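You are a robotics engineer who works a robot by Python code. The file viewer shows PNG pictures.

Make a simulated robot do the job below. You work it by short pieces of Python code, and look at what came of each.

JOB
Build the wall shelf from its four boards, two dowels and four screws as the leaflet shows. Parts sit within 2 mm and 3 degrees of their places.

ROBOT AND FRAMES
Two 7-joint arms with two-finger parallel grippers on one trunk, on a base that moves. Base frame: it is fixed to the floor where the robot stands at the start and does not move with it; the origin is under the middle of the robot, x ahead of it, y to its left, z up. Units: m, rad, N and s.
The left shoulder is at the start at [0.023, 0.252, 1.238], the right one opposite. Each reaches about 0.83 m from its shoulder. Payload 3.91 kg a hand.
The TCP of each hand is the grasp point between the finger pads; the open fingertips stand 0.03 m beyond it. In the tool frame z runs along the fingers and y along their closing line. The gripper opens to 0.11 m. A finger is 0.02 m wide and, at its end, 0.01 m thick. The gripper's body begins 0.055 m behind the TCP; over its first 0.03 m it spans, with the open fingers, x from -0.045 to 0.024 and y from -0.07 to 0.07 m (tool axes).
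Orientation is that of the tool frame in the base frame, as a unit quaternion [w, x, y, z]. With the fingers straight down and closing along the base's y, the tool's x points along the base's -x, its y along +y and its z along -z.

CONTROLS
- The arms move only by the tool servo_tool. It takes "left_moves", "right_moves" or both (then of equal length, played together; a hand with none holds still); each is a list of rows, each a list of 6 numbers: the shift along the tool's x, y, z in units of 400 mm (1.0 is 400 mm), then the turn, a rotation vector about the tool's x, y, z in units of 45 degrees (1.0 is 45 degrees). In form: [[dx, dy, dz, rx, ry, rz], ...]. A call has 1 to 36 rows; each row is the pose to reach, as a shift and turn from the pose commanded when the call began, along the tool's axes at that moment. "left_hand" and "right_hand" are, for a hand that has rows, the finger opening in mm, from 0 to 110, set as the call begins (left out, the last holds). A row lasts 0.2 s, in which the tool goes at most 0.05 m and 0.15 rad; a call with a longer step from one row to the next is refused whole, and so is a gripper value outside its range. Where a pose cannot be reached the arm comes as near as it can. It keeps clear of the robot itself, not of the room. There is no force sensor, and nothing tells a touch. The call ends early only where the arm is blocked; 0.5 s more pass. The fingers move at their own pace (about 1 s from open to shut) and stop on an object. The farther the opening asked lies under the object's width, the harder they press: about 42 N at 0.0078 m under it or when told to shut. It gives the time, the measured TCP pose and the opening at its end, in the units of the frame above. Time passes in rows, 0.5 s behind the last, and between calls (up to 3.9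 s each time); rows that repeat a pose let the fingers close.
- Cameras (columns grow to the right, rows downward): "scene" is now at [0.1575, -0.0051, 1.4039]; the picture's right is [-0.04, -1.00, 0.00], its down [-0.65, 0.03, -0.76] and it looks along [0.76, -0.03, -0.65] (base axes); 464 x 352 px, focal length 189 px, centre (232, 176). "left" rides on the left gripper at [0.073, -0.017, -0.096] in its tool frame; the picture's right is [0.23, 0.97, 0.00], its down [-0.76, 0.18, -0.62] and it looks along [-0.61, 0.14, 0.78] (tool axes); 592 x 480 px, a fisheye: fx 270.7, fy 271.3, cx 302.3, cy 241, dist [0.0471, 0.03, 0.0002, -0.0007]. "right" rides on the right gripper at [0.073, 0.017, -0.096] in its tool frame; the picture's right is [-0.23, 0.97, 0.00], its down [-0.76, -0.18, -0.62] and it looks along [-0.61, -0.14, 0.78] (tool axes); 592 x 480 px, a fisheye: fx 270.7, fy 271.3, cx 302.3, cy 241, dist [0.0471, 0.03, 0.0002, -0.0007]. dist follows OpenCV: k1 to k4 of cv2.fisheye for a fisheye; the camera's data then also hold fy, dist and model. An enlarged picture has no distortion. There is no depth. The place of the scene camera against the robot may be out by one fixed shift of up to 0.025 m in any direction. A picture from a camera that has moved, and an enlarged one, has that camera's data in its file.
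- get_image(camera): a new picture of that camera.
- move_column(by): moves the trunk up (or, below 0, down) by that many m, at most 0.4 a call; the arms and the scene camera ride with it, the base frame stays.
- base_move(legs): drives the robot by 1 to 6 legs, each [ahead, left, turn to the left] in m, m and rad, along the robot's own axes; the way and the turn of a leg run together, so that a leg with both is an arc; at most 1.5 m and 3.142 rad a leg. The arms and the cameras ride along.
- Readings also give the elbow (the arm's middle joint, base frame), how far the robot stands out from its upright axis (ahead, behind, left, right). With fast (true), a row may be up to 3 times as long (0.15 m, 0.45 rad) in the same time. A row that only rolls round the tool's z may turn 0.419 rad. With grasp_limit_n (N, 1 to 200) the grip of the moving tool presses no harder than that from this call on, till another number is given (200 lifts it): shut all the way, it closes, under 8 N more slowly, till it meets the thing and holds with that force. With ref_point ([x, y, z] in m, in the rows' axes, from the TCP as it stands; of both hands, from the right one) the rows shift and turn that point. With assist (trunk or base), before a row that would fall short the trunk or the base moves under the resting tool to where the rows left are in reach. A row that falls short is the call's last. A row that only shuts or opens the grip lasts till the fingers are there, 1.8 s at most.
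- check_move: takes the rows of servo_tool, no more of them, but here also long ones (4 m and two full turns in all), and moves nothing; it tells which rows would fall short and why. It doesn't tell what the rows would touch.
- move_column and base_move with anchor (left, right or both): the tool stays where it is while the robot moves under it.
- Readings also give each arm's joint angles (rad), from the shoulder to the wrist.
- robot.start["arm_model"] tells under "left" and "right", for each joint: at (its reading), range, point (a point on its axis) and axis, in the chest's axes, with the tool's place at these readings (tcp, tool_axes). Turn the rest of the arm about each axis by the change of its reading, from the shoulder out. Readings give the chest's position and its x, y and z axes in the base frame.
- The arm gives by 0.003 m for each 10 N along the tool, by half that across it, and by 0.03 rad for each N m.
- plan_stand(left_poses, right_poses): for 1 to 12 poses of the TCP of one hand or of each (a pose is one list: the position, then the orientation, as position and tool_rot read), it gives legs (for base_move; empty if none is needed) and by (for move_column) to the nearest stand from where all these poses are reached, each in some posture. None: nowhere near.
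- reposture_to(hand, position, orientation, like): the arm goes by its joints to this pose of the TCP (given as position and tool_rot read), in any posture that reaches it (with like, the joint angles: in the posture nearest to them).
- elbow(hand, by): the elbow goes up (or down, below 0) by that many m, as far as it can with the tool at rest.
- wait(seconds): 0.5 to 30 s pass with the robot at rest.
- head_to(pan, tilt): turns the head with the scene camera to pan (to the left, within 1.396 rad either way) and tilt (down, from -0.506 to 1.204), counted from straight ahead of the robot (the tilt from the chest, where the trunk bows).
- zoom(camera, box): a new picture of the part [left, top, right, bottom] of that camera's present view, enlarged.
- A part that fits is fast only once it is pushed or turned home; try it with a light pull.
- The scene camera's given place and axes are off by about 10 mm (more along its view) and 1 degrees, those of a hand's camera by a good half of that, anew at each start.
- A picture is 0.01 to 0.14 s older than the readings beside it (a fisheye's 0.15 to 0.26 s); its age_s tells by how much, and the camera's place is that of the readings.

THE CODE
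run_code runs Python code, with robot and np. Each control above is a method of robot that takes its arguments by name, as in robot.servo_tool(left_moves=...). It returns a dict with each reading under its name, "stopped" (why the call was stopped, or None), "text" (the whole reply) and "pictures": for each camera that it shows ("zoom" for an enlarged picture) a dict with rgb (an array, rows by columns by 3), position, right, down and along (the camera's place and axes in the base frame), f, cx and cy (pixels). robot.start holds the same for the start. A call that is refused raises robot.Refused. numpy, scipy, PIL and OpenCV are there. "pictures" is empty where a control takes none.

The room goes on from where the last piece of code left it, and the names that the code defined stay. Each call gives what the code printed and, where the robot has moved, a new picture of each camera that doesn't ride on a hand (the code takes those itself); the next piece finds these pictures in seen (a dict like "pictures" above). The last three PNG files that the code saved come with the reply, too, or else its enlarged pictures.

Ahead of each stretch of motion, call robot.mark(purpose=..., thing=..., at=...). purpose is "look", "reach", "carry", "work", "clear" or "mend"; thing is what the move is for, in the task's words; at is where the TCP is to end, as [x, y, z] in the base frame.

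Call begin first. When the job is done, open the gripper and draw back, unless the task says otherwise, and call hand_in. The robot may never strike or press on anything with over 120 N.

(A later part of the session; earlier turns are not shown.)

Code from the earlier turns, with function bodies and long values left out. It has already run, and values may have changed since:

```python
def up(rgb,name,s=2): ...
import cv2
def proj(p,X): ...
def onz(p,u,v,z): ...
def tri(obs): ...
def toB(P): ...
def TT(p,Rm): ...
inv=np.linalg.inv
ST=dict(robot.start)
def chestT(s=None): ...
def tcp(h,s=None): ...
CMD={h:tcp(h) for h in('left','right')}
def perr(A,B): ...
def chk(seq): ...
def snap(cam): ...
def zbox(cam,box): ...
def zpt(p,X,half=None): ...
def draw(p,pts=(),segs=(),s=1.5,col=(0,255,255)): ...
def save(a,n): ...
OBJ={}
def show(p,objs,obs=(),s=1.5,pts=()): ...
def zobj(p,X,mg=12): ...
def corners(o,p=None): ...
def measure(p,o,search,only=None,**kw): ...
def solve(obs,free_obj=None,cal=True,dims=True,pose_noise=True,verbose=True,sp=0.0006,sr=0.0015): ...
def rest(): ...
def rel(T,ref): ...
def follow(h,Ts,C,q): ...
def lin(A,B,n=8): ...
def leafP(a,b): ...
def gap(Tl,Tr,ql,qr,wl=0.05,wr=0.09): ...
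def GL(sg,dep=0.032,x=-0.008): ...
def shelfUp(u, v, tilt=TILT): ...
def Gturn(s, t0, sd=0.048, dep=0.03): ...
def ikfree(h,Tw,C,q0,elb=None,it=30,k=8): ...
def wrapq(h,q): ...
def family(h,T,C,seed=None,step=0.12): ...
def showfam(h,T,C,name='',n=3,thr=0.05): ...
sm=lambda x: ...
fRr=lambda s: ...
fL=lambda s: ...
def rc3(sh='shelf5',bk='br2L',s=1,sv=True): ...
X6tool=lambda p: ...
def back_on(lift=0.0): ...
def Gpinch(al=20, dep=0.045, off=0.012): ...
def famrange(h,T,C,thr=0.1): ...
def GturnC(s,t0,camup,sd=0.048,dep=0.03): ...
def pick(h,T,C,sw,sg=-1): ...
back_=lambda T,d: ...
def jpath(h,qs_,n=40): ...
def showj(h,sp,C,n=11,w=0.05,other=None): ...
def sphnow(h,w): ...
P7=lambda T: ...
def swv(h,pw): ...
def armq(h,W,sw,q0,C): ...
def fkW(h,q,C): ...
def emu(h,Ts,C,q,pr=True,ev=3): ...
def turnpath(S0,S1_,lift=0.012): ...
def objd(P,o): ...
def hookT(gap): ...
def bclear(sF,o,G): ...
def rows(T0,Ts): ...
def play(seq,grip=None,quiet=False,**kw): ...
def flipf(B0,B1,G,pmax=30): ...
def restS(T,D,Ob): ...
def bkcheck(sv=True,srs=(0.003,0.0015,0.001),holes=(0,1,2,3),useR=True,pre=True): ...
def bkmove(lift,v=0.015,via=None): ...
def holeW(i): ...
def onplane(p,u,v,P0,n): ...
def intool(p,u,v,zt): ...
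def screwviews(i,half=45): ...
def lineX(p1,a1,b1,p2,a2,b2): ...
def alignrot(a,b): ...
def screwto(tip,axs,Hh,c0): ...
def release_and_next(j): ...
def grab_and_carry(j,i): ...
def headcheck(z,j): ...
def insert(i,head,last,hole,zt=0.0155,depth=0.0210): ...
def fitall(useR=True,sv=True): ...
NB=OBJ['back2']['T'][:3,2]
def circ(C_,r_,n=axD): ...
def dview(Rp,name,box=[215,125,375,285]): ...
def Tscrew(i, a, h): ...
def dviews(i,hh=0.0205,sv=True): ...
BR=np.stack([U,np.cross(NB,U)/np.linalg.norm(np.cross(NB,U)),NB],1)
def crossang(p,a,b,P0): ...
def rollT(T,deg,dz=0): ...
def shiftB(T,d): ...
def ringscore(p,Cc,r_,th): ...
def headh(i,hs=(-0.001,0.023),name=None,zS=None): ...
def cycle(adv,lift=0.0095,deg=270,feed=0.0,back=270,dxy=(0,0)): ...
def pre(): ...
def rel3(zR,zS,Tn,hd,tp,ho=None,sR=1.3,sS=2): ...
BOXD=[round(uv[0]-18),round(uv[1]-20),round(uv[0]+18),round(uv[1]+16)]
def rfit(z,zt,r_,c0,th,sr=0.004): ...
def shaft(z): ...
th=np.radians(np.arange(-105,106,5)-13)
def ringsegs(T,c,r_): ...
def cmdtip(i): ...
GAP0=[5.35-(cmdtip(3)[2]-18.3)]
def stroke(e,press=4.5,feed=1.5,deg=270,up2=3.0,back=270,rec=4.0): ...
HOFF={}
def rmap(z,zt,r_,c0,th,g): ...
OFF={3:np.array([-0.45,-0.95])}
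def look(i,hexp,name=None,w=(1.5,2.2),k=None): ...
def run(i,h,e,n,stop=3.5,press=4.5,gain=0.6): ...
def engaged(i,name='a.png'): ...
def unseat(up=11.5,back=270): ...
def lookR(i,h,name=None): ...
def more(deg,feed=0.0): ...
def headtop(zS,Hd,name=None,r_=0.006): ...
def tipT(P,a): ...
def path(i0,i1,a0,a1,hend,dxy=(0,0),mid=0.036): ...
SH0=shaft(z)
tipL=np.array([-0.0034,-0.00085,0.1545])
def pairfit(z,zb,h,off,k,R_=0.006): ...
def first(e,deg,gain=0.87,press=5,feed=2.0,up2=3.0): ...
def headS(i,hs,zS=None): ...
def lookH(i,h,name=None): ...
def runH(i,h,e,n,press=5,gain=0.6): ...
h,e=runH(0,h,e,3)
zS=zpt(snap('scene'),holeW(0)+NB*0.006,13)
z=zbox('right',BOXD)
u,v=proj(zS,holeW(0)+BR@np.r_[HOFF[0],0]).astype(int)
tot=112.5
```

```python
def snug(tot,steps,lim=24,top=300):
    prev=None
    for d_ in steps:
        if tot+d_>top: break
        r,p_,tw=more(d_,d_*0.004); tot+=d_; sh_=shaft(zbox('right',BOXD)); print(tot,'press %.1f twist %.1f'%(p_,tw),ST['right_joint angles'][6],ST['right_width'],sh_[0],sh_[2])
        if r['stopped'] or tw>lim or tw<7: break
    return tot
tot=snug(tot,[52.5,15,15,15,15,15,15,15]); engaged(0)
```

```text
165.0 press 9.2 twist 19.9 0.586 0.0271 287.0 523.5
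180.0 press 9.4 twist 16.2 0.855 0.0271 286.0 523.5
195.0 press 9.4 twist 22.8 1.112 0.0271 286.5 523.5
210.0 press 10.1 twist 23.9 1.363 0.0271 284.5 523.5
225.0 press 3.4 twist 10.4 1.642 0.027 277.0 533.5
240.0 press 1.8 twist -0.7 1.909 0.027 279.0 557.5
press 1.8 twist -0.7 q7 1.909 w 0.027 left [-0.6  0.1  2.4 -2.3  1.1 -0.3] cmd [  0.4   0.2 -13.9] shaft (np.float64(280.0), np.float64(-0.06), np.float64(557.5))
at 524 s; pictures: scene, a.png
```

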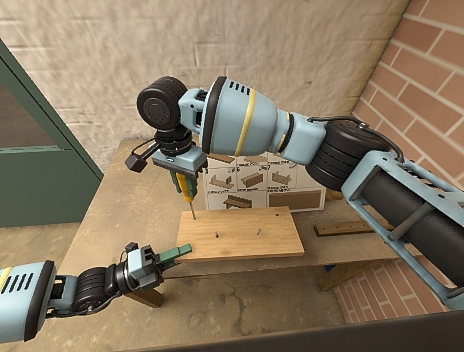

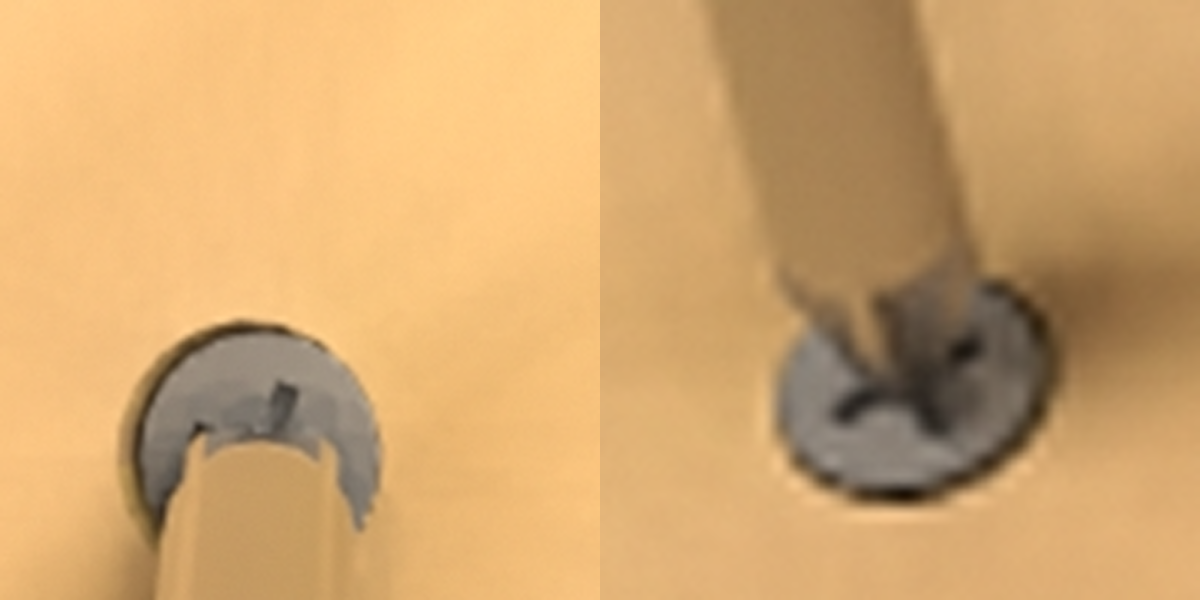

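```python
tipL=np.array([-0.0042,-0.0012,0.1455]); Tt=TT(tipL,np.eye(3)); print(cmdtip(0))
zS,Ho,Hd=headS(1,(0.017,0.025)); im,b=headtop(zS,Hd); print(HOFF[1]*1000,((Hd-Ho)@BR*1000).round(1),b)
a1=(b[1]-30)%90; a1=a1 if a1>40 else a1+90; print(a1)
f=path(0,1,-120,a1,0.028,HOFF[1]*1000*0.7,mid=0.033); print(rel(f(0),CMD['right']))
P0=(CMD['right']@np.r_[tipL,1])[:3]; P1=(f(1)@np.r_[tipL,1])[:3]
def hop(P0,P1,a0,a1,hm):
    n=int(np.ceil(abs(a1-a0)/8.0))+3; ss=np.linspace(0,1,n+1)[1:]; sq=[tipT(P0+NB*0.006,a0)]
    h0=0.006; h1=(P1-P0)@NB; D=(P1-P0)-NB*h1; sm=lambda x:np.clip(x,0,1)**2*(3-2*np.clip(x,0,1))
    for s in ss: sq.append(tipT(P0+D*sm(s*1.08)+NB*(h0+(h1+hm-h0)*np.sin(min(1,s*2.2)*np.pi/2)-hm*sm((s-0.7)/0.3)),a0+(a1-a0)*min(1,s*n/(n-2))))
    return sq
sq=hop(P0,P1,-120,a1,0.004); print(len(sq)); chk({'right':sq}); out=emu('right',sq,chestT(),ST['right_joint angles'],ev=6)
print([tuple((((T@np.r_[tipL,1])[:3]-holeW(1))@BR*1000).round().tolist()) for T in sq[::3]])
```

```text
[ 1.1037  0.6873 -4.8735]
[ 0.9 -2.8] [-0.4 -0.  19.9] (np.float64(-168.86597594823095), 70, np.int64(0), np.int64(-2))
130
[-0.    0.01  0.    0.   -0.    0.08]
36
every row is in reach
0 e0.0000 [ 1.6  -0.03 -1.32  1.35  1.46 -1.8   1.9 ] sw 72 elb [0.7  0.06 1.19] [0.138 0.284 0.364]
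6 e0.0000 [ 1.64  0.   -1.32  1.4   1.51 -1.81  1.13] sw 73 elb [0.71 0.06 1.2 ] [0.148 0.283 0.364]
12 e0.0000 [ 1.65  0.06 -1.3   1.5   1.54 -1.83  0.39] sw 74 elb [0.73 0.06 1.21] [0.146 0.275 0.364]
18 e0.0000 [ 1.65  0.12 -1.29  1.6   1.57 -1.84 -0.35] sw 74 elb [0.75 0.06 1.2 ] [0.157 0.263 0.364]
24 e0.0000 [ 1.64  0.16 -1.28  1.69  1.58 -1.85 -1.11] sw 74 elb [0.76 0.06 1.2 ] [0.176 0.255 0.35 ]
30 e0.0000 [ 1.62  0.18 -1.28  1.74  1.59 -1.86 -1.88] sw 73 elb [0.77 0.06 1.2 ] [0.166 0.25  0.343]
35 e0.0000 [ 1.62  0.18 -1.28  1.74  1.58 -1.85 -2.27] sw 73 elb [0.77 0.06 1.2 ] [0.174 0.249 0.344]
[(-63.0, 60.0, 1.0), (-61.0, 58.0, 10.0), (-57.0, 54.0, 18.0), (-51.0, 48.0, 25.0), (-43.0, 41.0, 30.0), (-35.0, 32.0, 32.0), (-26.0, 24.0, 32.0), (-17.0, 16.0, 32.0), (-10.0, 8.0, 32.0), (-4.0, 3.0, 31.0), (-0.0, -1.0, 30.0), (1.0, -2.0, 28.0)]
at 524 s; pictures: scene, 2106_zoom.png
```

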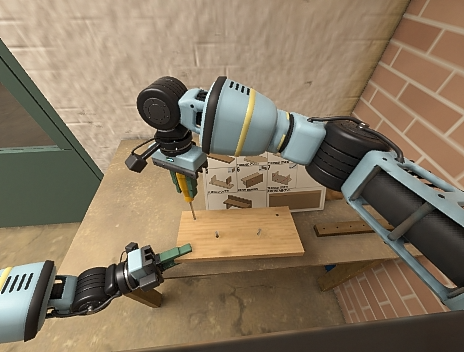

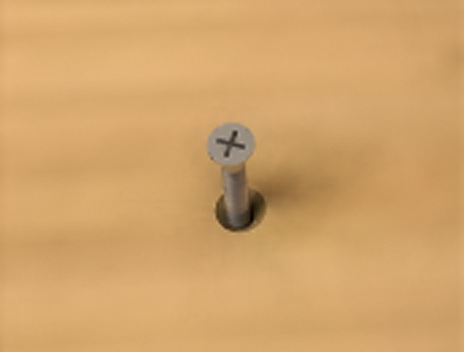

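```python
robot.mark(purpose='carry',thing='screwdriver to the left shelf screw',at=list(sq[-1][:3,3]))
r=play({'right':sq}); rest()
zR,zS,zL,Tn=dviews(1); z=zbox('right',BOXD); print(shaft(z))
```

```text
right B [0.4724 0.0767 1.0891] err [-0.9  0.3 -0.9 -2.8 -1.1 -4.1] w 0.0265 elb [0.773 0.062 1.216] q [1.686, 0.201, -1.365, 1.742, 1.642, -1.772, -2.272]
(np.float64(282.0), np.float64(-0.05), np.float64(556.5))
at 532 s; pictures: scene, a.png, b.png, c.png
```

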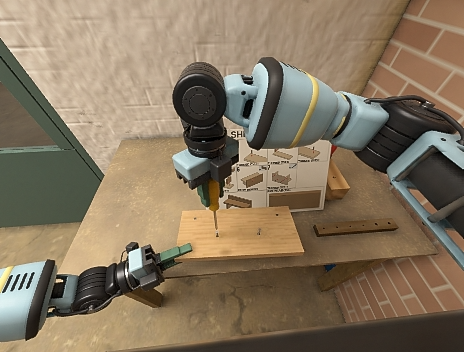

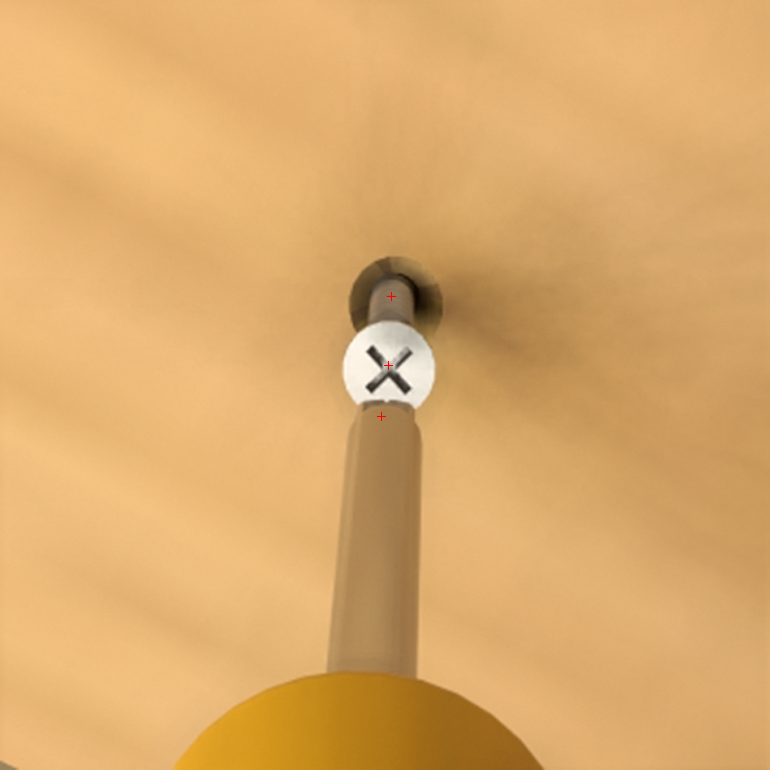

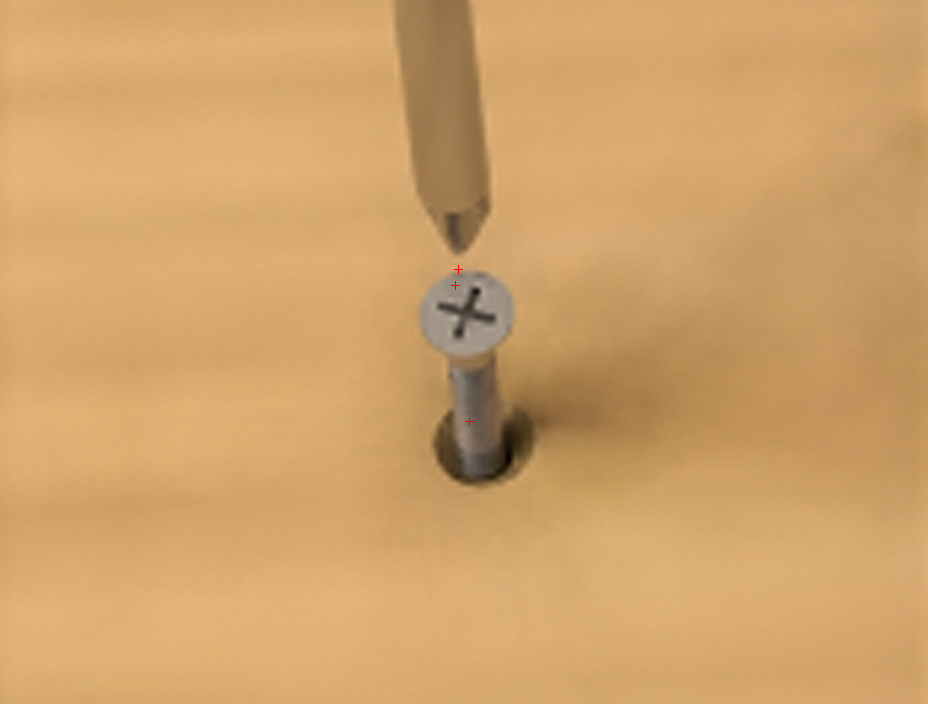

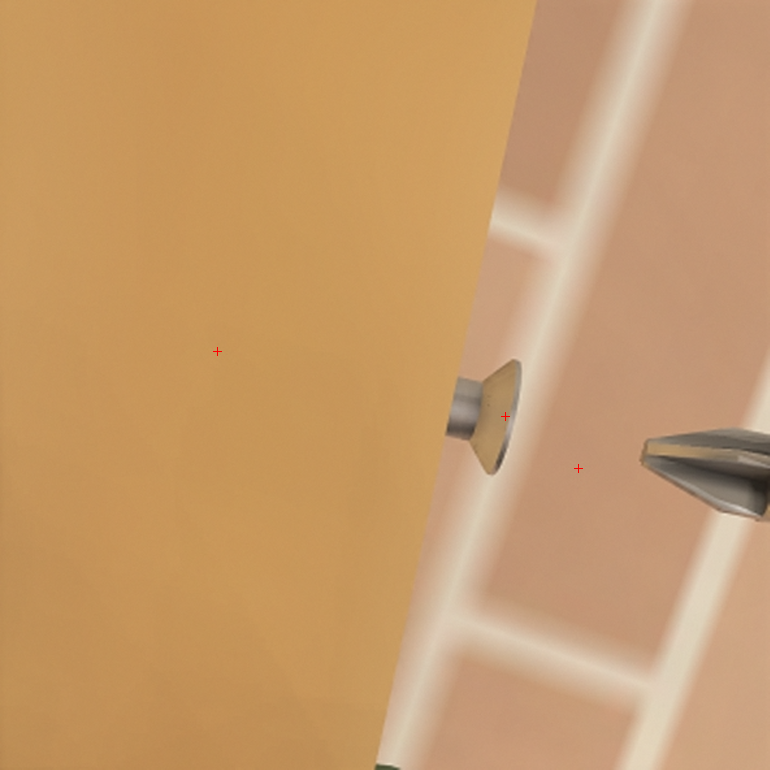

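```python
d=rel3(zR,zS,Tn,(389,370,467,313),(388,413,458,253),(396,305,484,445))
Hd,r1=tri([(zR,389/1.3,370/1.3),(zS,467/2,313/2),(zL,507/1.3,417/1.3)]); Tp,r2=tri([(zR,388/1.3,413/1.3),(zS,458/2,253/2),(zL,643/1.3,453/1.3)])
print((Tp-Hd)@BR*1000,r1,r2,(inv(Tn)@np.r_[Tp,1])[:3]*1000,(Hd-holeW(1))@BR*1000,cmdtip(1))
Rp=snap('right'); dview(Rp,'a.png'); Lp=snap('left'); up(zpt(Lp,Tn[:3,3]+Tn[:3,2]*0.0,70)['rgb'],'b.png',1.4); S=snap('scene'); up(zpt(S,Tn[:3,3],40)['rgb'],'c.png',2)
```

```text
tip-head [ 0.07 -0.52  9.72] 0.0001 0.0001 tip in tool [ -3.7  -0.6 144.4]
head-hole [-0.33  0.04 20.04] 0.0001
[ 0.0239 -0.4618  9.8885] [0.0004, 0.0013, 0.0011] [0.0004, 0.0015, 0.0012] [ -3.3215  -0.5716 142.2009] [ 0.4962 -0.7665 19.9197] [ 0.63 -1.96 28.  ]
at 532 s; pictures: a.png, b.png, c.png
```

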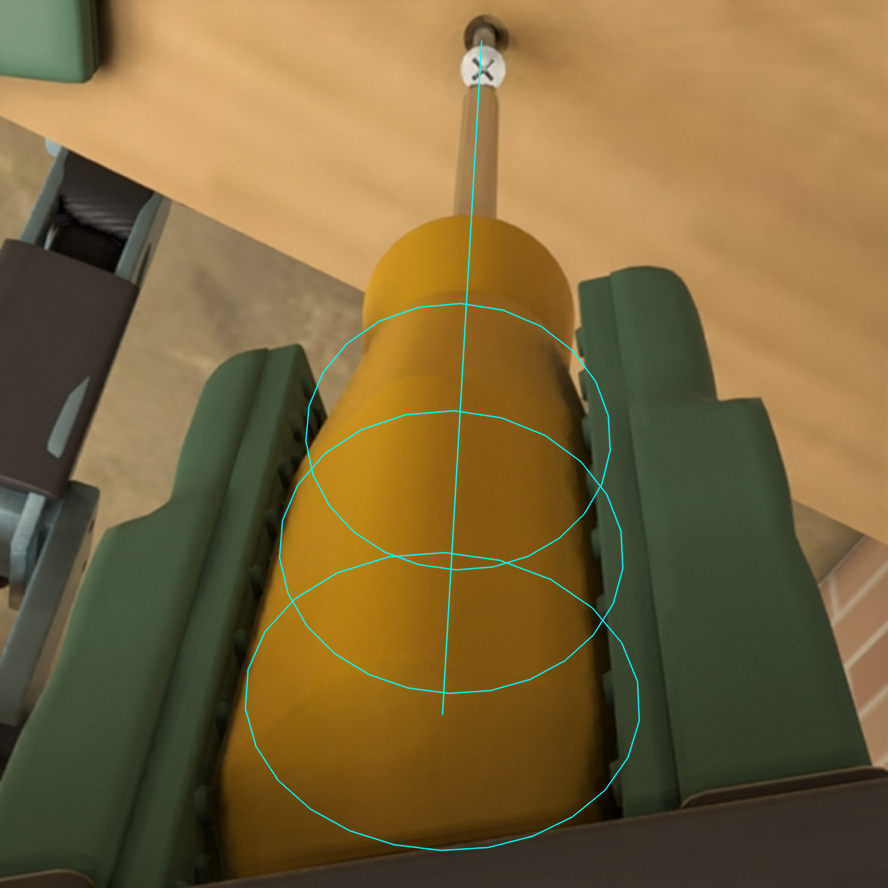

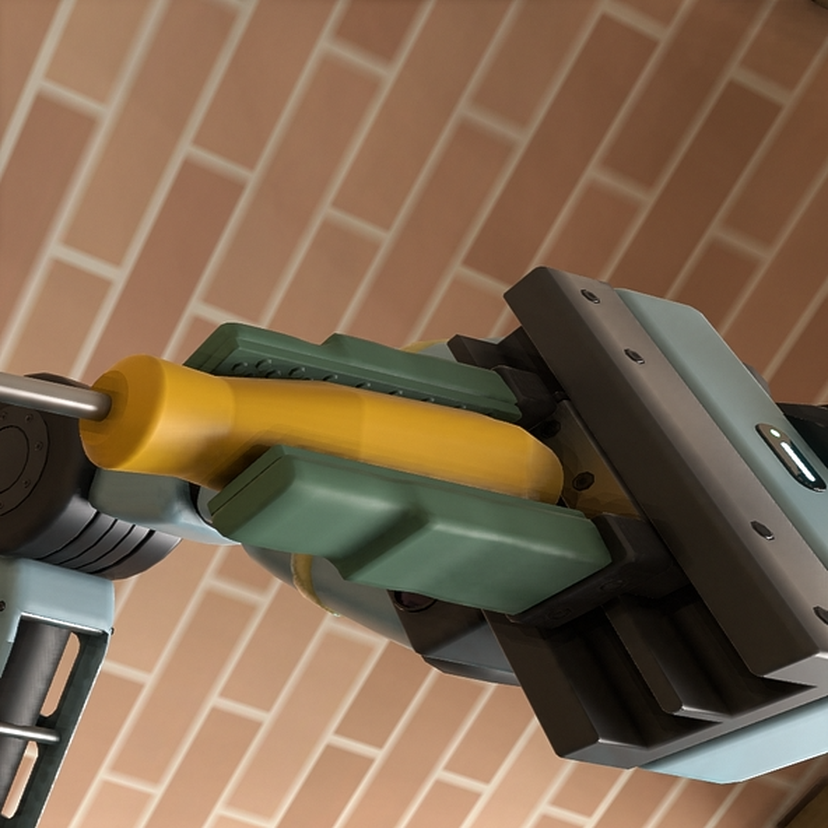

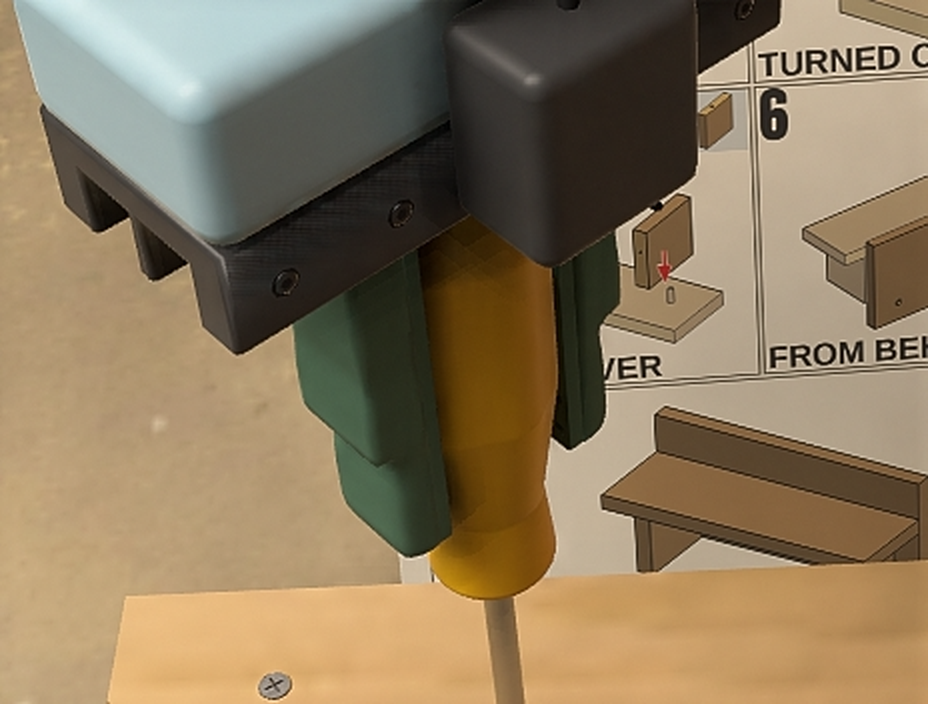

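```python
tipL=np.array([-0.0036,-0.0006,0.144]); Tt=TT(tipL,np.eye(3))
Rp=snap('right'); uv=proj(Rp,(X6tool(Rp)@np.r_[tipL,1])[:3]); BOXD=[round(uv[0]-18),round(uv[1]-19),round(uv[0]+18),round(uv[1]+17)]; print(BOXD)
z=zbox('right',BOXD); SH0=shaft(z); print(SH0)
GAP0[0]=9.8-(cmdtip(1)[2]-20.0); print(GAP0)
h,e=look(1,20.0,'b.png')
if np.hypot(e[0],e[1])<1.5 and abs(e[2]+9.8)<1:
    robot.mark(purpose='work',thing='left screw in the shelf board',at=list(tipT(holeW(1)-NB*0.004,130)[:3,3]))
    r=play({'right':first(e,270,gain=0.7,press=4.5,feed=2.2,up2=3.2)},quiet=True)
    OFF.pop(1,None); h,e=look(1,17.6,'a.png',w=(2.5,3))
```

```text
[283, 117, 319, 153]
(np.float64(299.0), np.float64(-0.05), np.float64(511.5))
[np.float64(0.29999999999998295)]
head [-0.4  0.  19.6] hS 19.6 head-tip [ -0.3   0.4 -10.2] shaft [299.  511.5] sc 12.5 9.1 hole [ 1.2 -2. ] q6 -1.77 cmd [ 0.7 -1.1 29.5]
head [-0.3  0.1 18.4] hS 18.6 head-tip [ 1.   0.6 -2.2] shaft [301.5 512.5] sc 10.6 9.8 hole [ 1.  -2.3] q6 -1.72 cmd [ 0.5 -0.8 20.3]
at 538 s; pictures: scene, b.png, a.png
```

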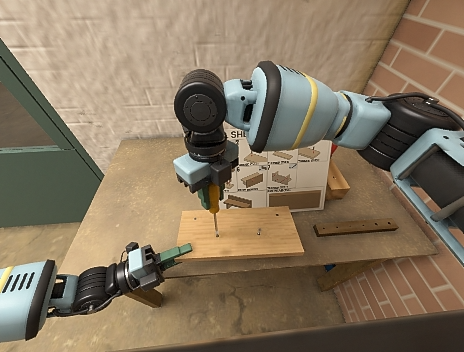

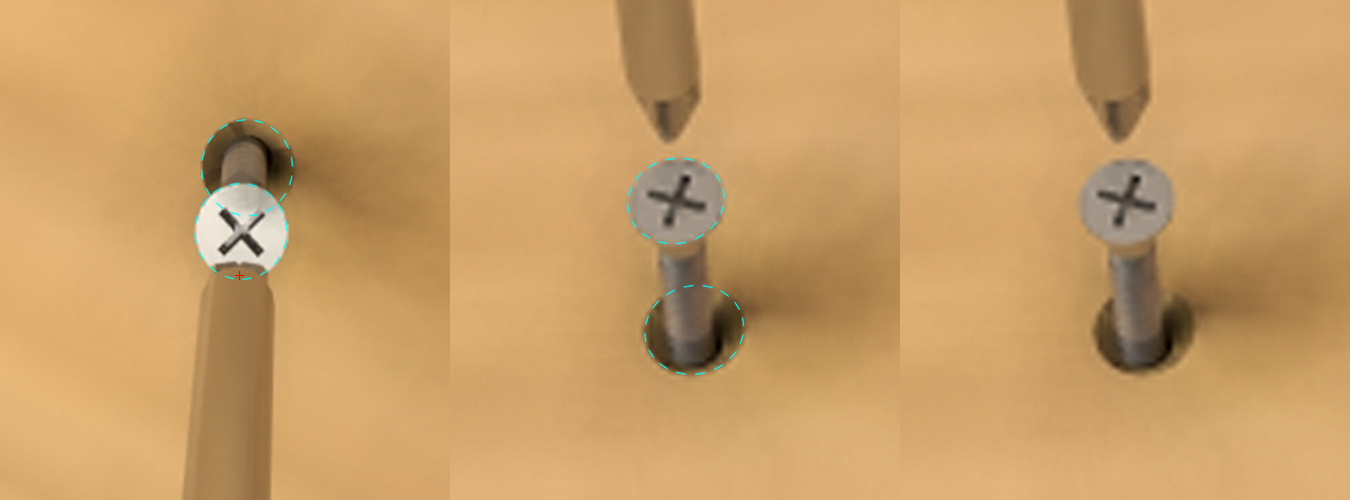

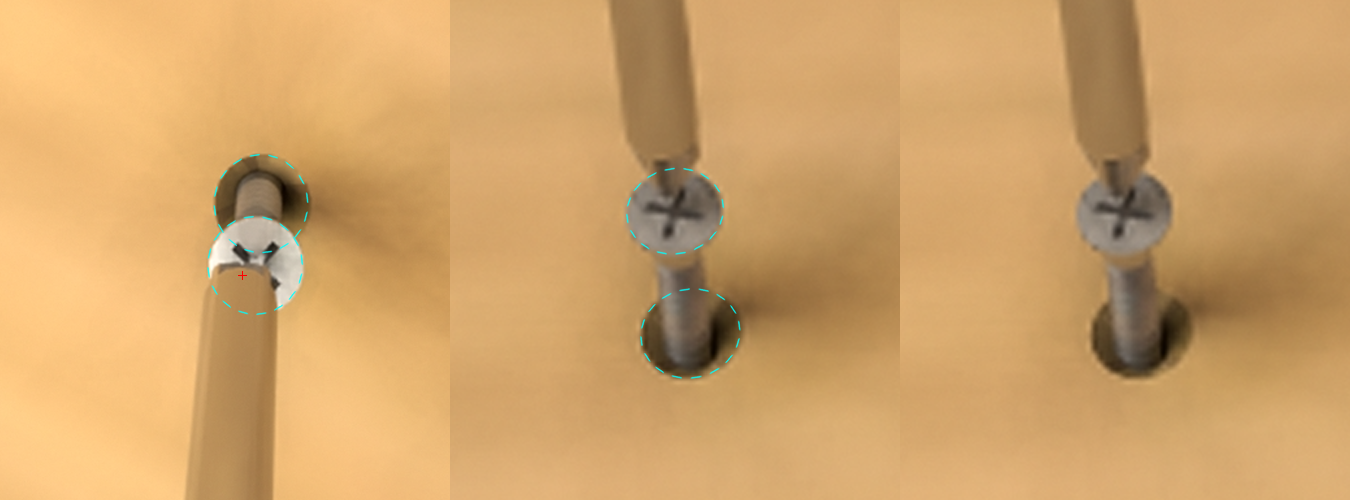

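```python
h,e=run(1,h,e,7,stop=8.5,press=5)
```

```text
head [-0.1  0.  17. ] hS 17.0 head-tip [-0.  -1.2 -2.5] shaft [302.  512.5] sc 11.0 8.7 hole [ 1.2 -2. ] q6 -1.73 cmd [ 1.1 -0.5 19.2]
head [-0.2  0.1 15.7] hS 15.8 head-tip [-0.8  1.  -2.4] shaft [303.  513.5] sc 13.8 8.7 hole [ 1.1 -2.2] q6 -1.75 cmd [ 1.1 -1.2 17.8]
head [-0.2  0.1 14.1] hS 14.3 head-tip [-0.  -0.3 -2.7] shaft [303.  514.5] sc 11.5 8.7 hole [ 1.  -1.9] q6 -1.77 cmd [ 0.6 -0.5 16.5]
head [-0.2  0.  12.9] hS 13.0 head-tip [ 0.3 -1.5 -2.4] shaft [304.5 514.5] sc 11.1 8.4 hole [ 1.1 -2.7] q6 -1.74 cmd [ 0.5 -0.7 14.9]
head [-0.3  0.1 11.4] hS 11.5 head-tip [ 0.3  0.  -2.6] shaft [303.  514.5] sc 11.9 8.5 hole [ 1.4 -2.8] q6 -1.75 cmd [ 0.7 -1.6 13.7]
head [-0.4  0.1 10. ] hS 10.2 head-tip [ 0.  -1.4 -2.5] shaft [303.  515.5] sc 12.0 8.4 hole [ 1.2 -3.6] q6 -1.71 cmd [ 0.9 -1.6 12.2]
head [-0.4  0.1  8.7] hS 8.8 head-tip [-0.5 -1.1 -2.4] shaft [304.  516.5] sc 13.9 8.2 hole [ 1.8 -4.9] q6 -1.74 cmd [ 0.9 -2.5 10.8]
at 583 s; pictures: scene, a.png
```

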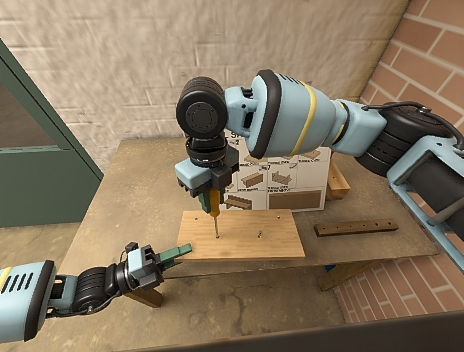

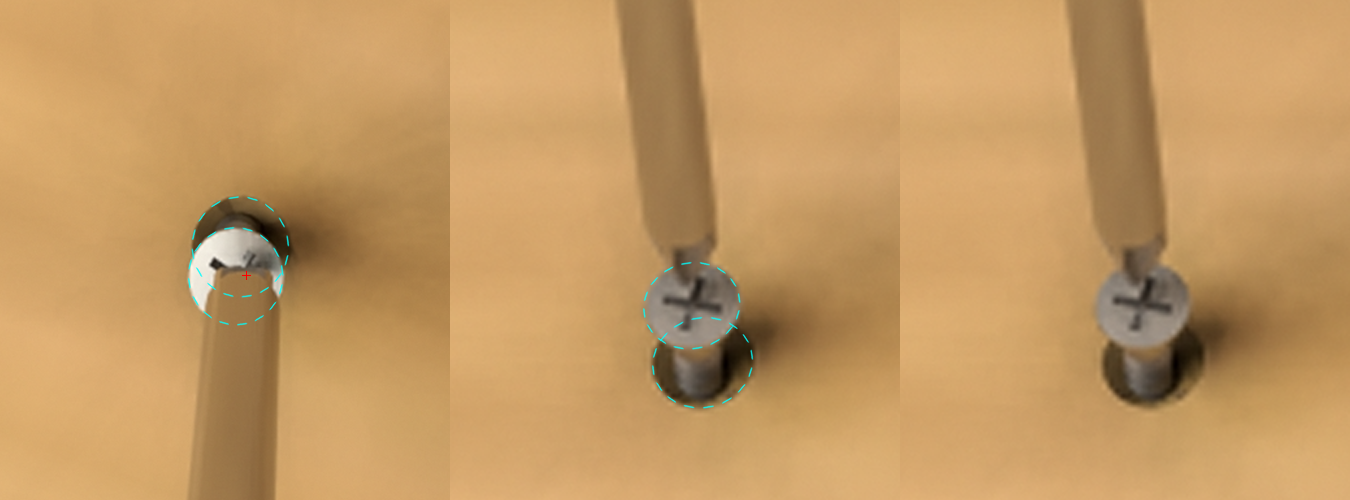

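```python
Bk_before=OBJ['back2']['T'].copy(); Sh_before=OBJ['shelf6']['T'].copy()
def fitback(srs=(0.012,0.008,0.004,0.002,0.001),sv=True):
    Lp=snap('left'); S=snap('scene'); bk='back2'; sh='shelf6'; Ts=OBJ[sh]['T']
    zS=zobj(S,corners(bk),8); zL=zobj(Lp,[Ts[:3,:3]@np.array(x)+Ts[:3,3] for x in([-.16,-0.0,0.012],[-.16,0.10,0.06],[-.16,0.0,-0.05],[-.16,0.10,-0.05])],5)
    for sr_ in srs:
        mS=measure(zS,bk,sr_,only=lambda f:f[0][3]==1 and f[1][3]==1) if sr_>0.003 else measure(zS,bk,sr_); mL=measure(zL,bk,min(sr_,0.003),only=lambda f:f[0][1]==-1 and f[1][1]==-1)
        solve(mS+mL,cal=False,dims=False,verbose=False)
    OBJ[sh]['T']=OBJ[bk]['T']@inv(back_on())
    print([round(b['res'],1) for b in mS],[round(b['res'],1) for b in mL],'moved',rel(OBJ[bk]['T'],Bk_before))
    if sv: save(show(zL,[bk,sh],mL,s=1.5),'a.png'); save(show(zS,[bk],mS,s=2.2,pts=[holeW(i) for i in range(4)]),'b.png')
Lp=snap('left'); S=snap('scene'); zS=zobj(S,corners('back2'),10); save(show(zS,['back2'],s=2.2),'b.png'); save(show(Lp,['back2','shelf6'],s=1.5),'a.png'); print(perr(tcp('left'),CMD['left']).round(1),ST['left_width'])
```

```text
[ 0.7  0.8  0.7  0.9  3.9 -1.5] 0.0179
at 583 s; pictures: b.png, a.png
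```

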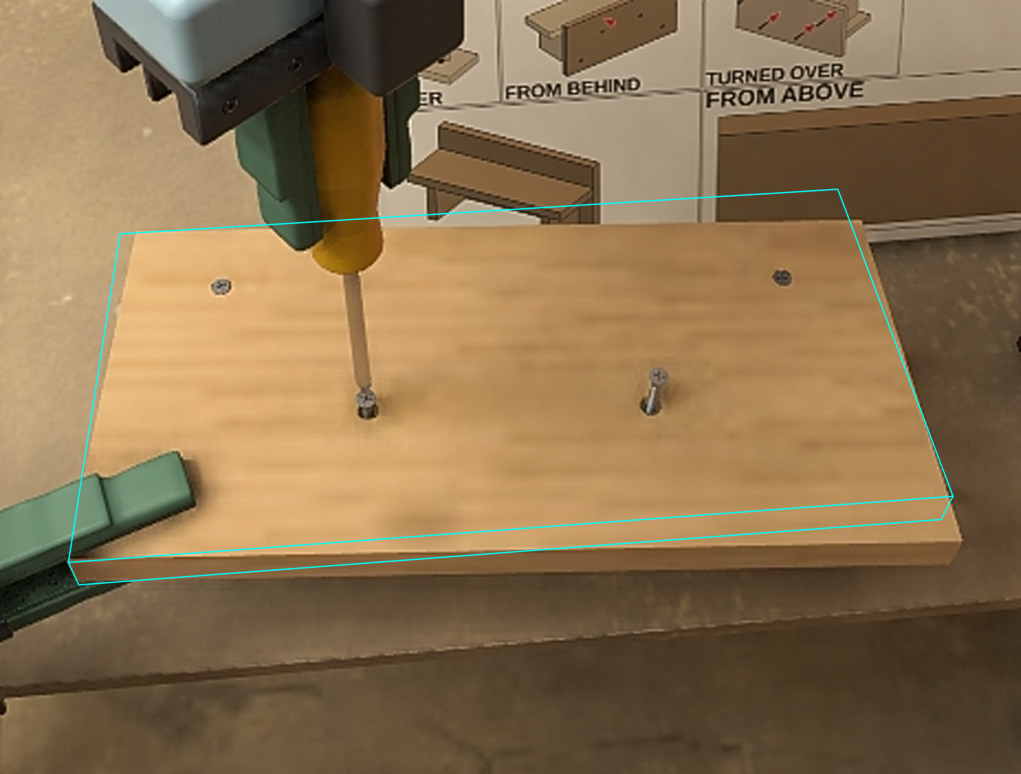

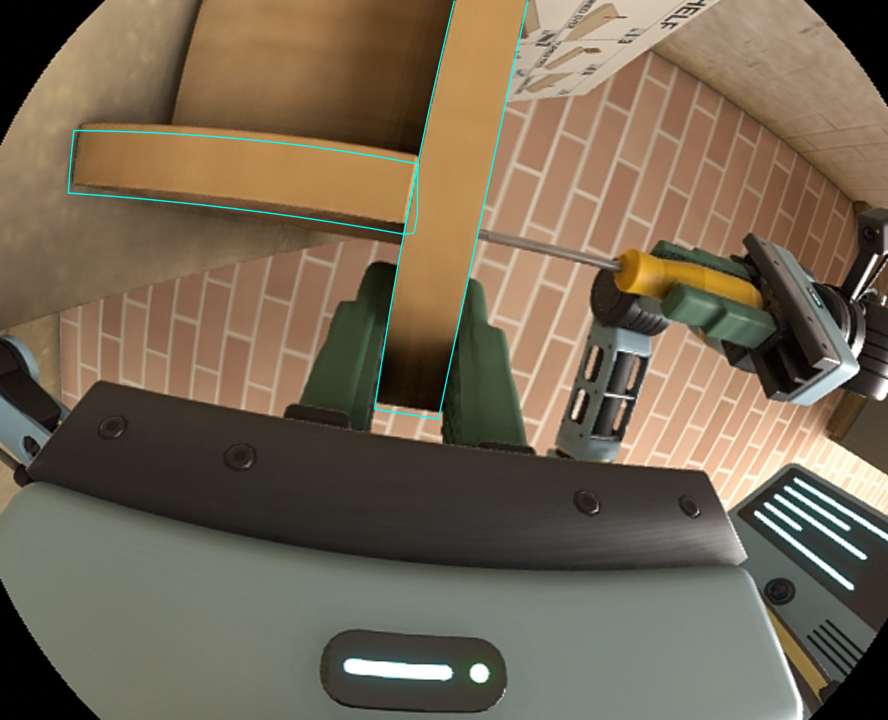

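```python
LEAN=[3.0]
def stroke(e,press=4.5,feed=1.5,deg=270,up2=3.0,back=270,rec=4.0):
    T0=shiftB(CMD['right'],[e[0],e[1],0]); g=-e[2]; d=(g+rec+press)/1000; f=feed/1000; L=lambda T,k=1:shiftB(T,[0,LEAN[0]*k,0])
    sq=[rollT(T0,0,(g-1)/1000*0.7),rollT(T0,0,(g+3.0)/1000),L(rollT(T0,0,d),0.5)]
    n=int(np.ceil(deg/23.0)); sq+=[L(rollT(T0,deg*s,d+f*s)) for s in np.linspace(0,1,n+1)[1:]]
    if back is None: return sq
    top=(g-up2)/1000+f
    sq+=[rollT(T0,deg,(d+f+top)/2),rollT(T0,deg,top)]
    n=int(np.ceil(back/23.0)); sq+=[rollT(T0,deg-back*s,top) for s in np.linspace(0,1,n+1)[1:]]
    return sq+[sq[-1].copy()]
def hole3(): 
    zS=zpt(snap('scene'),holeW(3)+BR@np.r_[H3[0],0],13); th_=np.radians(np.arange(0,360,8)); G=np.arange(-0.007,0.00701,0.0002)
    b=max((ringscore(zS,holeW(3)+BR@[H3[0][0]+x,H3[0][1]+y,0],0.0040,th_),x,y) for x in G for y in G); H3[0]=H3[0]+b[1:]; return (H3[0]*1000).round(1)
H3=[np.array([0.004,-0.014])]; print('hole3',hole3())
h,e=run(1,h,e,1,press=5); print('hole3',hole3())
```

```text
hole3 [  4.2 -15.6]
Traceback (most recent call last):
  File "code225", line 15, in <module>
    h,e=run(1,h,e,1,press=5); print('hole3',hole3())
        ~~~^^^^^^^^^^^^^^^^^
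  File "code200", line 31, in run
    r=play({'right':stroke([e[0]*gain,e[1]*gain,e[2]],press=press,feed=1.4,up2=2.5)},quiet=True)
  File "code148", line 14, in play
    r=upd(robot.servo_tool(**a,**kw))
          ~~~~~~~~~~~~~~~~^^^^^^^^^^
Refused: row 4 steps farther than a row can; nothing moved
at 583 s; pictures: scene, 2168_zoom.png
```

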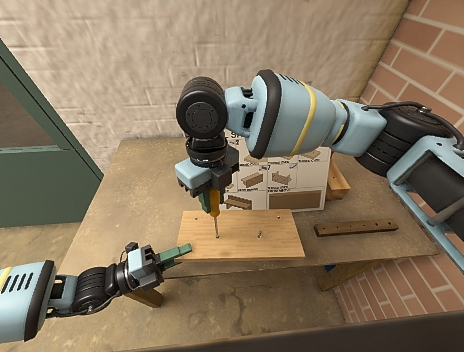

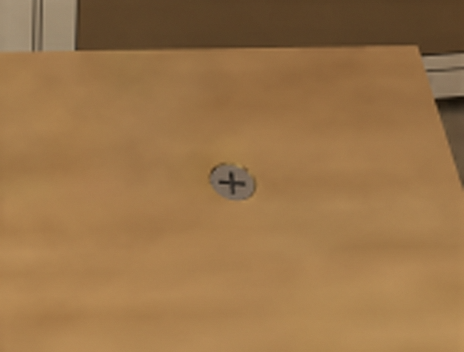

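```python
def stroke(e,press=4.5,feed=1.5,deg=270,up2=3.0,back=270,rec=4.0):
    T0=shiftB(CMD['right'],[e[0],e[1],0]); g=-e[2]; d=(g+rec+press)/1000; f=feed/1000; L=lambda T,k=1:shiftB(T,[0,LEAN[0]*k,0])
    sq=[rollT(T0,0,(g-1)/1000*0.7),rollT(T0,0,(g+3.0)/1000),L(rollT(T0,0,d-0.001),0.2),L(rollT(T0,7,d))]
    n=int(np.ceil((deg-7)/23.0)); sq+=[L(rollT(T0,7+(deg-7)*s,d+f*s)) for s in np.linspace(0,1,n+1)[1:]]
    if back is None: return sq
    top=(g-up2)/1000+f
    sq+=[rollT(T0,deg,d+f-press/1000),rollT(T0,deg,top)]
    n=int(np.ceil(back/23.0)); sq+=[rollT(T0,deg-back*s,top) for s in np.linspace(0,1,n+1)[1:]]
    return sq+[sq[-1].copy()]
h,e=run(1,h,e,1,press=5); print('hole3',hole3())
```

```text
head [-0.4  0.1  7.3] hS 7.4 head-tip [ 0.5 -1.2 -2.5] shaft [302.  514.5] sc 13.1 8.8 hole [ 1.8 -5.4] q6 -1.76 cmd [ 0.7 -3.1  9.5]
hole3 [  4.4 -17.2]
at 589 s; pictures: scene, a.png
```

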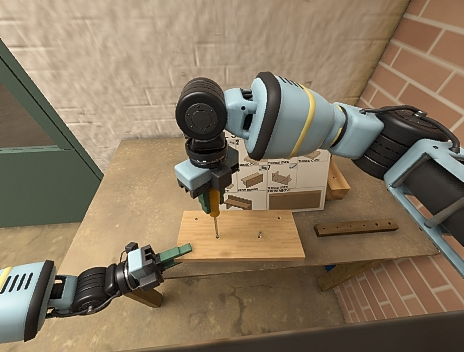

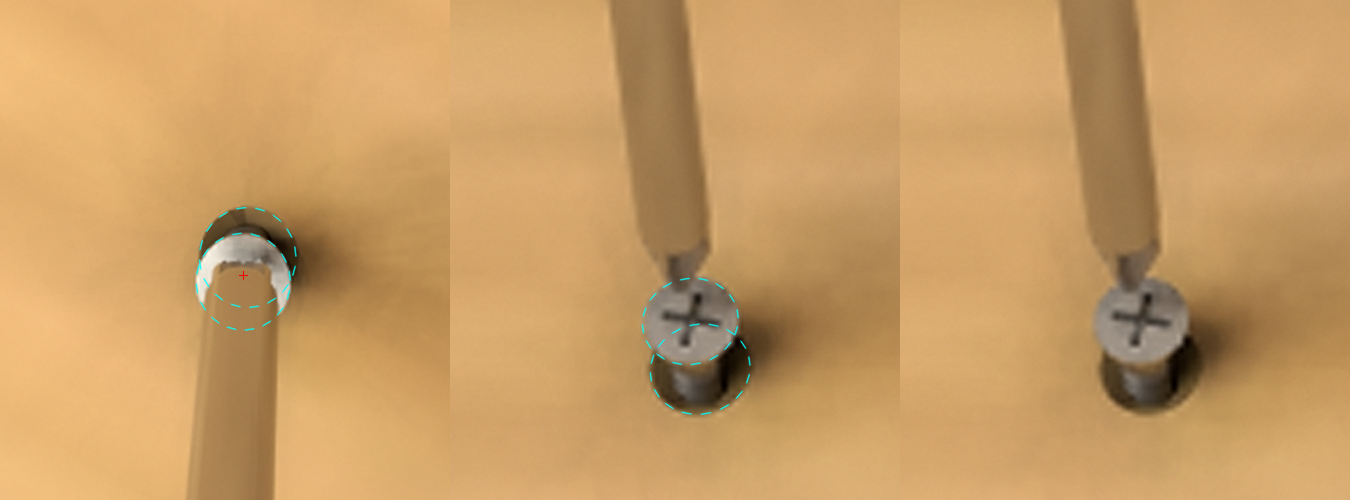

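```python
print(toB(corners('shelf6')).round(3))
S=snap('scene'); print([toB(onz(S,u,v,0.8)).round(3) for u,v in((200,275),(300,266),(400,258))])
zz=zbox('scene',[230,215,330,291]); up(zz['rgb'],'b.png',2)
LEAN[0]=4.5
h,e=run(1,h,e,1,press=5.5,gain=0.8); print('hole3',hole3())
```

```text
[[0.369 0.048 0.8  ]
 [0.369 0.03  0.802]
 [0.369 0.06  0.899]
 [0.369 0.043 0.901]
 [0.689 0.047 0.8  ]
 [0.689 0.03  0.802]
 [0.689 0.06  0.899]
 [0.689 0.042 0.901]]
[array([ 0.416, -0.009,  0.8  ]), array([ 0.713, -0.007,  0.8  ]), array([ 1.025, -0.007,  0.8  ])]
head [-0.4  0.   6. ] hS 6.0 head-tip [ 1.2 -0.1 -2.4] shaft [301.  515.5] sc 11.4 8.6 hole [ 1.9 -5.6] q6 -1.74 cmd [ 1.1 -4.   8.1]
hole3 [  4.6 -17.6]
at 596 s; pictures: scene, b.png, a.png
```

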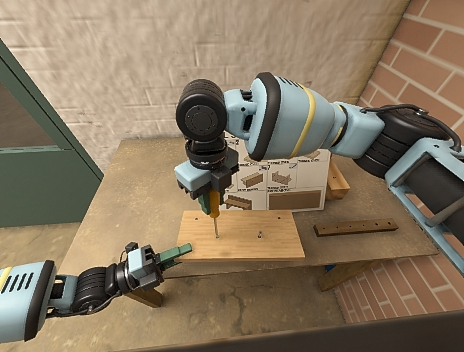

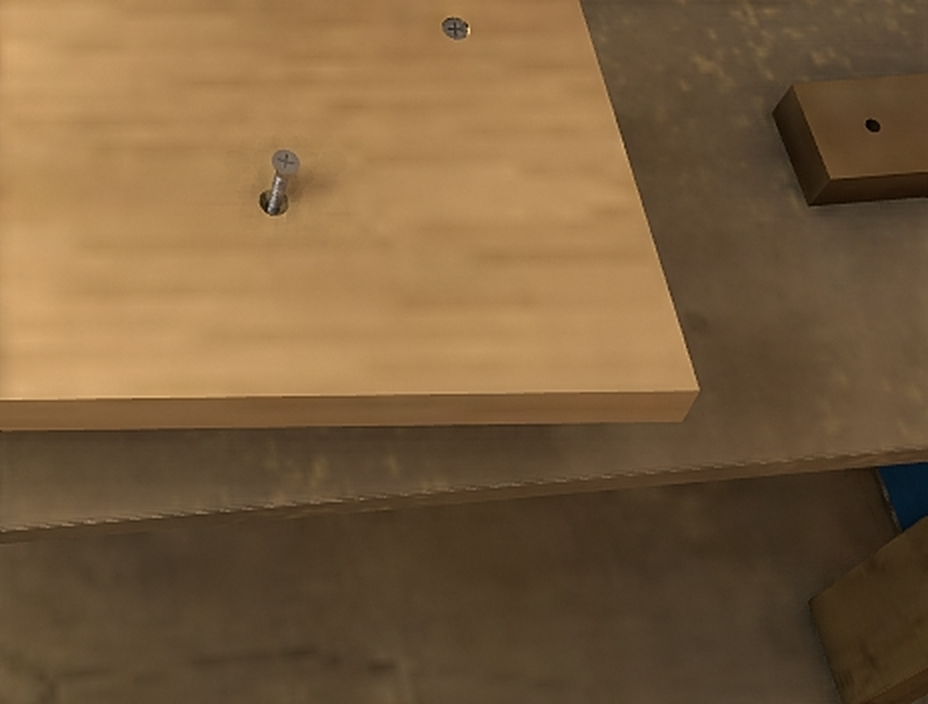

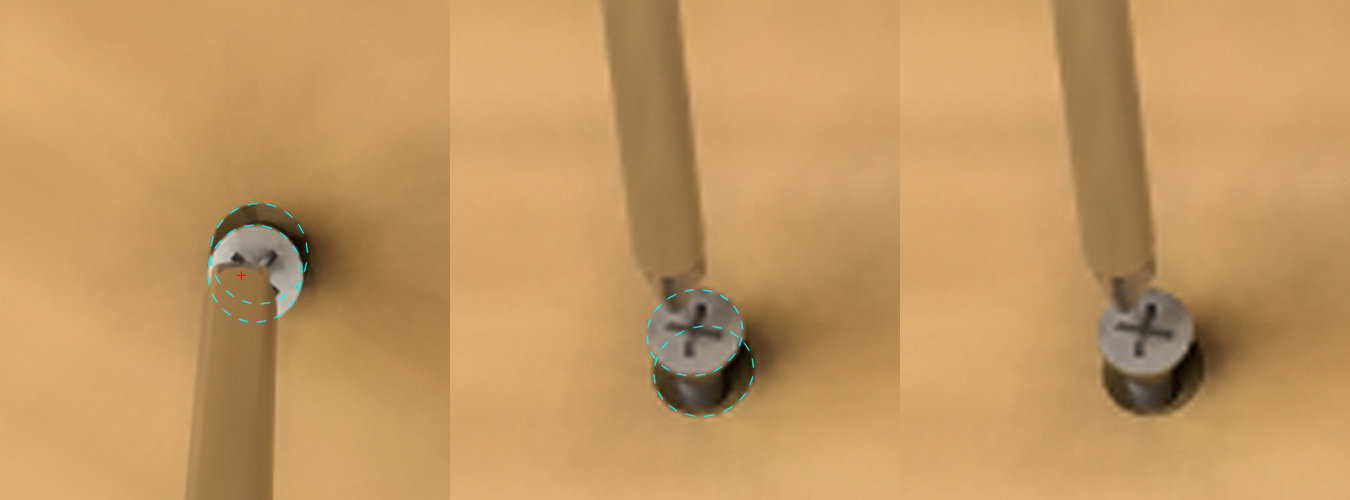

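```python
e=lookH(1,h)
for k in range(4):
    if np.hypot(e[0],e[1])>2.6 or not -7<e[2]<-1: print('check',e); break
    r=play({'right':stroke([e[0]*.65,e[1]*.65,e[2]],press=6,feed=1.35,up2=2.7)},quiet=True)
    if r['stopped']: break
    h-=1.35; e=lookH(1,h,'abc'[(k+2)%3]+'.png'); d3=hole3(); print('hole3',d3)
    if d3[1]<-24: break
```

```text
h 5.99 head-tip [ 1.   0.2 -2.4] shaft [301.  515.5] sc 11.5 cmd [ 1.1 -4.   8.1]
h 4.64 head-tip [ 0.7  0.4 -2.7] shaft [299.5 508.5] sc 11.8 cmd [ 1.7 -3.9  7. ]
hole3 [  4.8 -19. ]
h 3.29 head-tip [-0.9 -0.5 -2.7] shaft [300.5 513.5] sc 13.7 cmd [ 2.2 -3.6  5.7]
hole3 [  4.6 -19.4]
h 1.94 head-tip [ 1.7 -2.4 -2.7] shaft [302.5 515.5] sc 8.5 cmd [ 1.6 -4.   4.3]
hole3 [  6.2 -21.8]
check [ 1.7339 -2.4141 -2.7122]
at 616 s; pictures: scene, c.png, a.png, b.png
```

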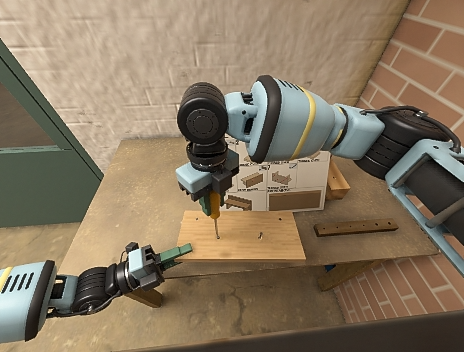

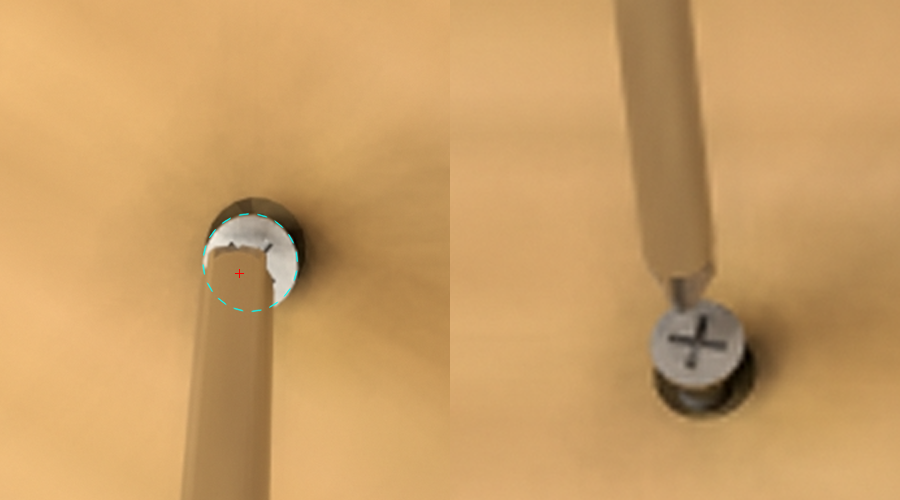

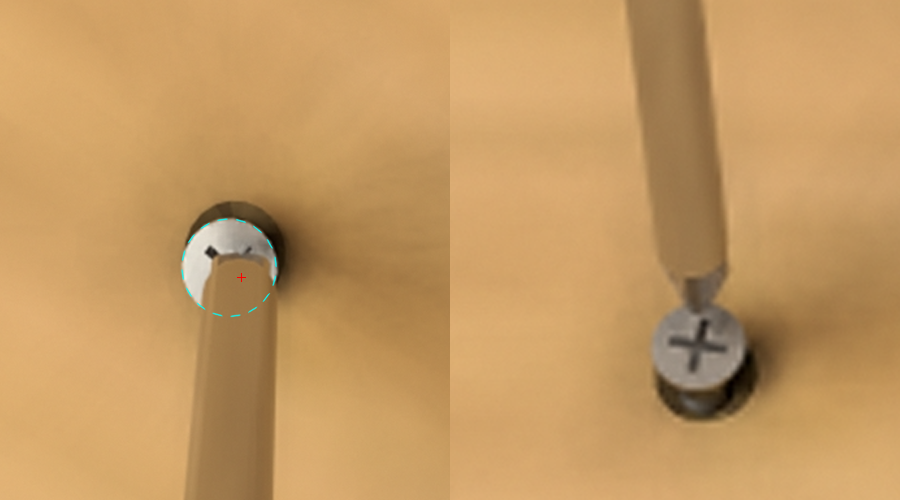

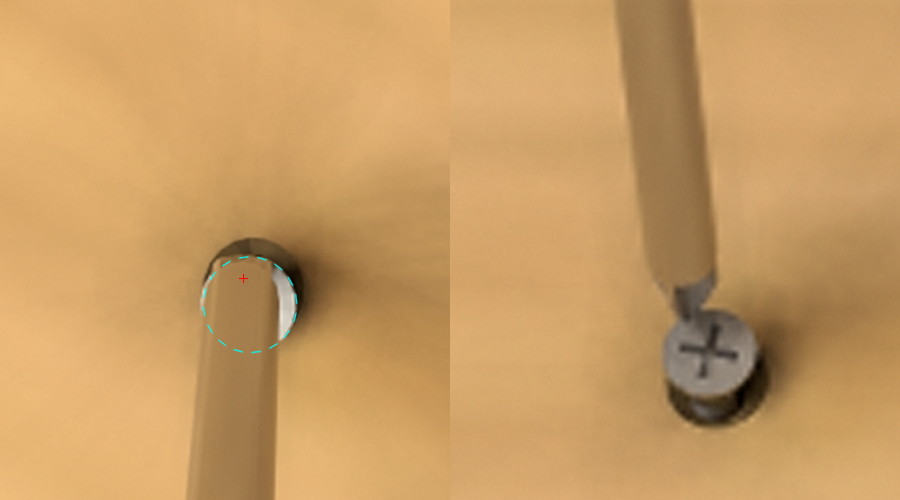

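```python
zS=zpt(snap('scene'),holeW(1)+NB*0.006,13); z=zbox('right',BOXD); Tn=X6tool(z)
d=rel3(z,zS,Tn,(400,434,500,433),(393,400,480,400),(404,417,508,462))
print(perr(tcp('right'),CMD['right']).round(1),cmdtip(1),ST['right_width'])
u,v=proj(zS,holeW(1)+BR@np.r_[HOFF[1],0]).astype(int)
save(np.hstack([cv2.resize(z['rgb'][240:420,210:390],(600,600),interpolation=cv2.INTER_CUBIC),cv2.resize(zS['rgb'][v-65:v+35,u-45:u+55],(600,600),interpolation=cv2.INTER_CUBIC)]),'a.png')
Lp=snap('left'); up(zpt(Lp,Tn[:3,3]+Tn[:3,2]*0.04,90)['rgb'],'b.png',1.4)
```

```text
tip-head [-1.7   2.48  1.04] 0.0003 0.0001 tip in tool [ -3.1  -0.3 143.8]
head-hole [-0.34 -0.08  4.74] 0.0002
[ 0.4  0.3 -1.3  4.4 -1.5 -4.2] [ 1.6365 -4.0045  4.3403] 0.0265
at 616 s; pictures: a.png, b.png
```

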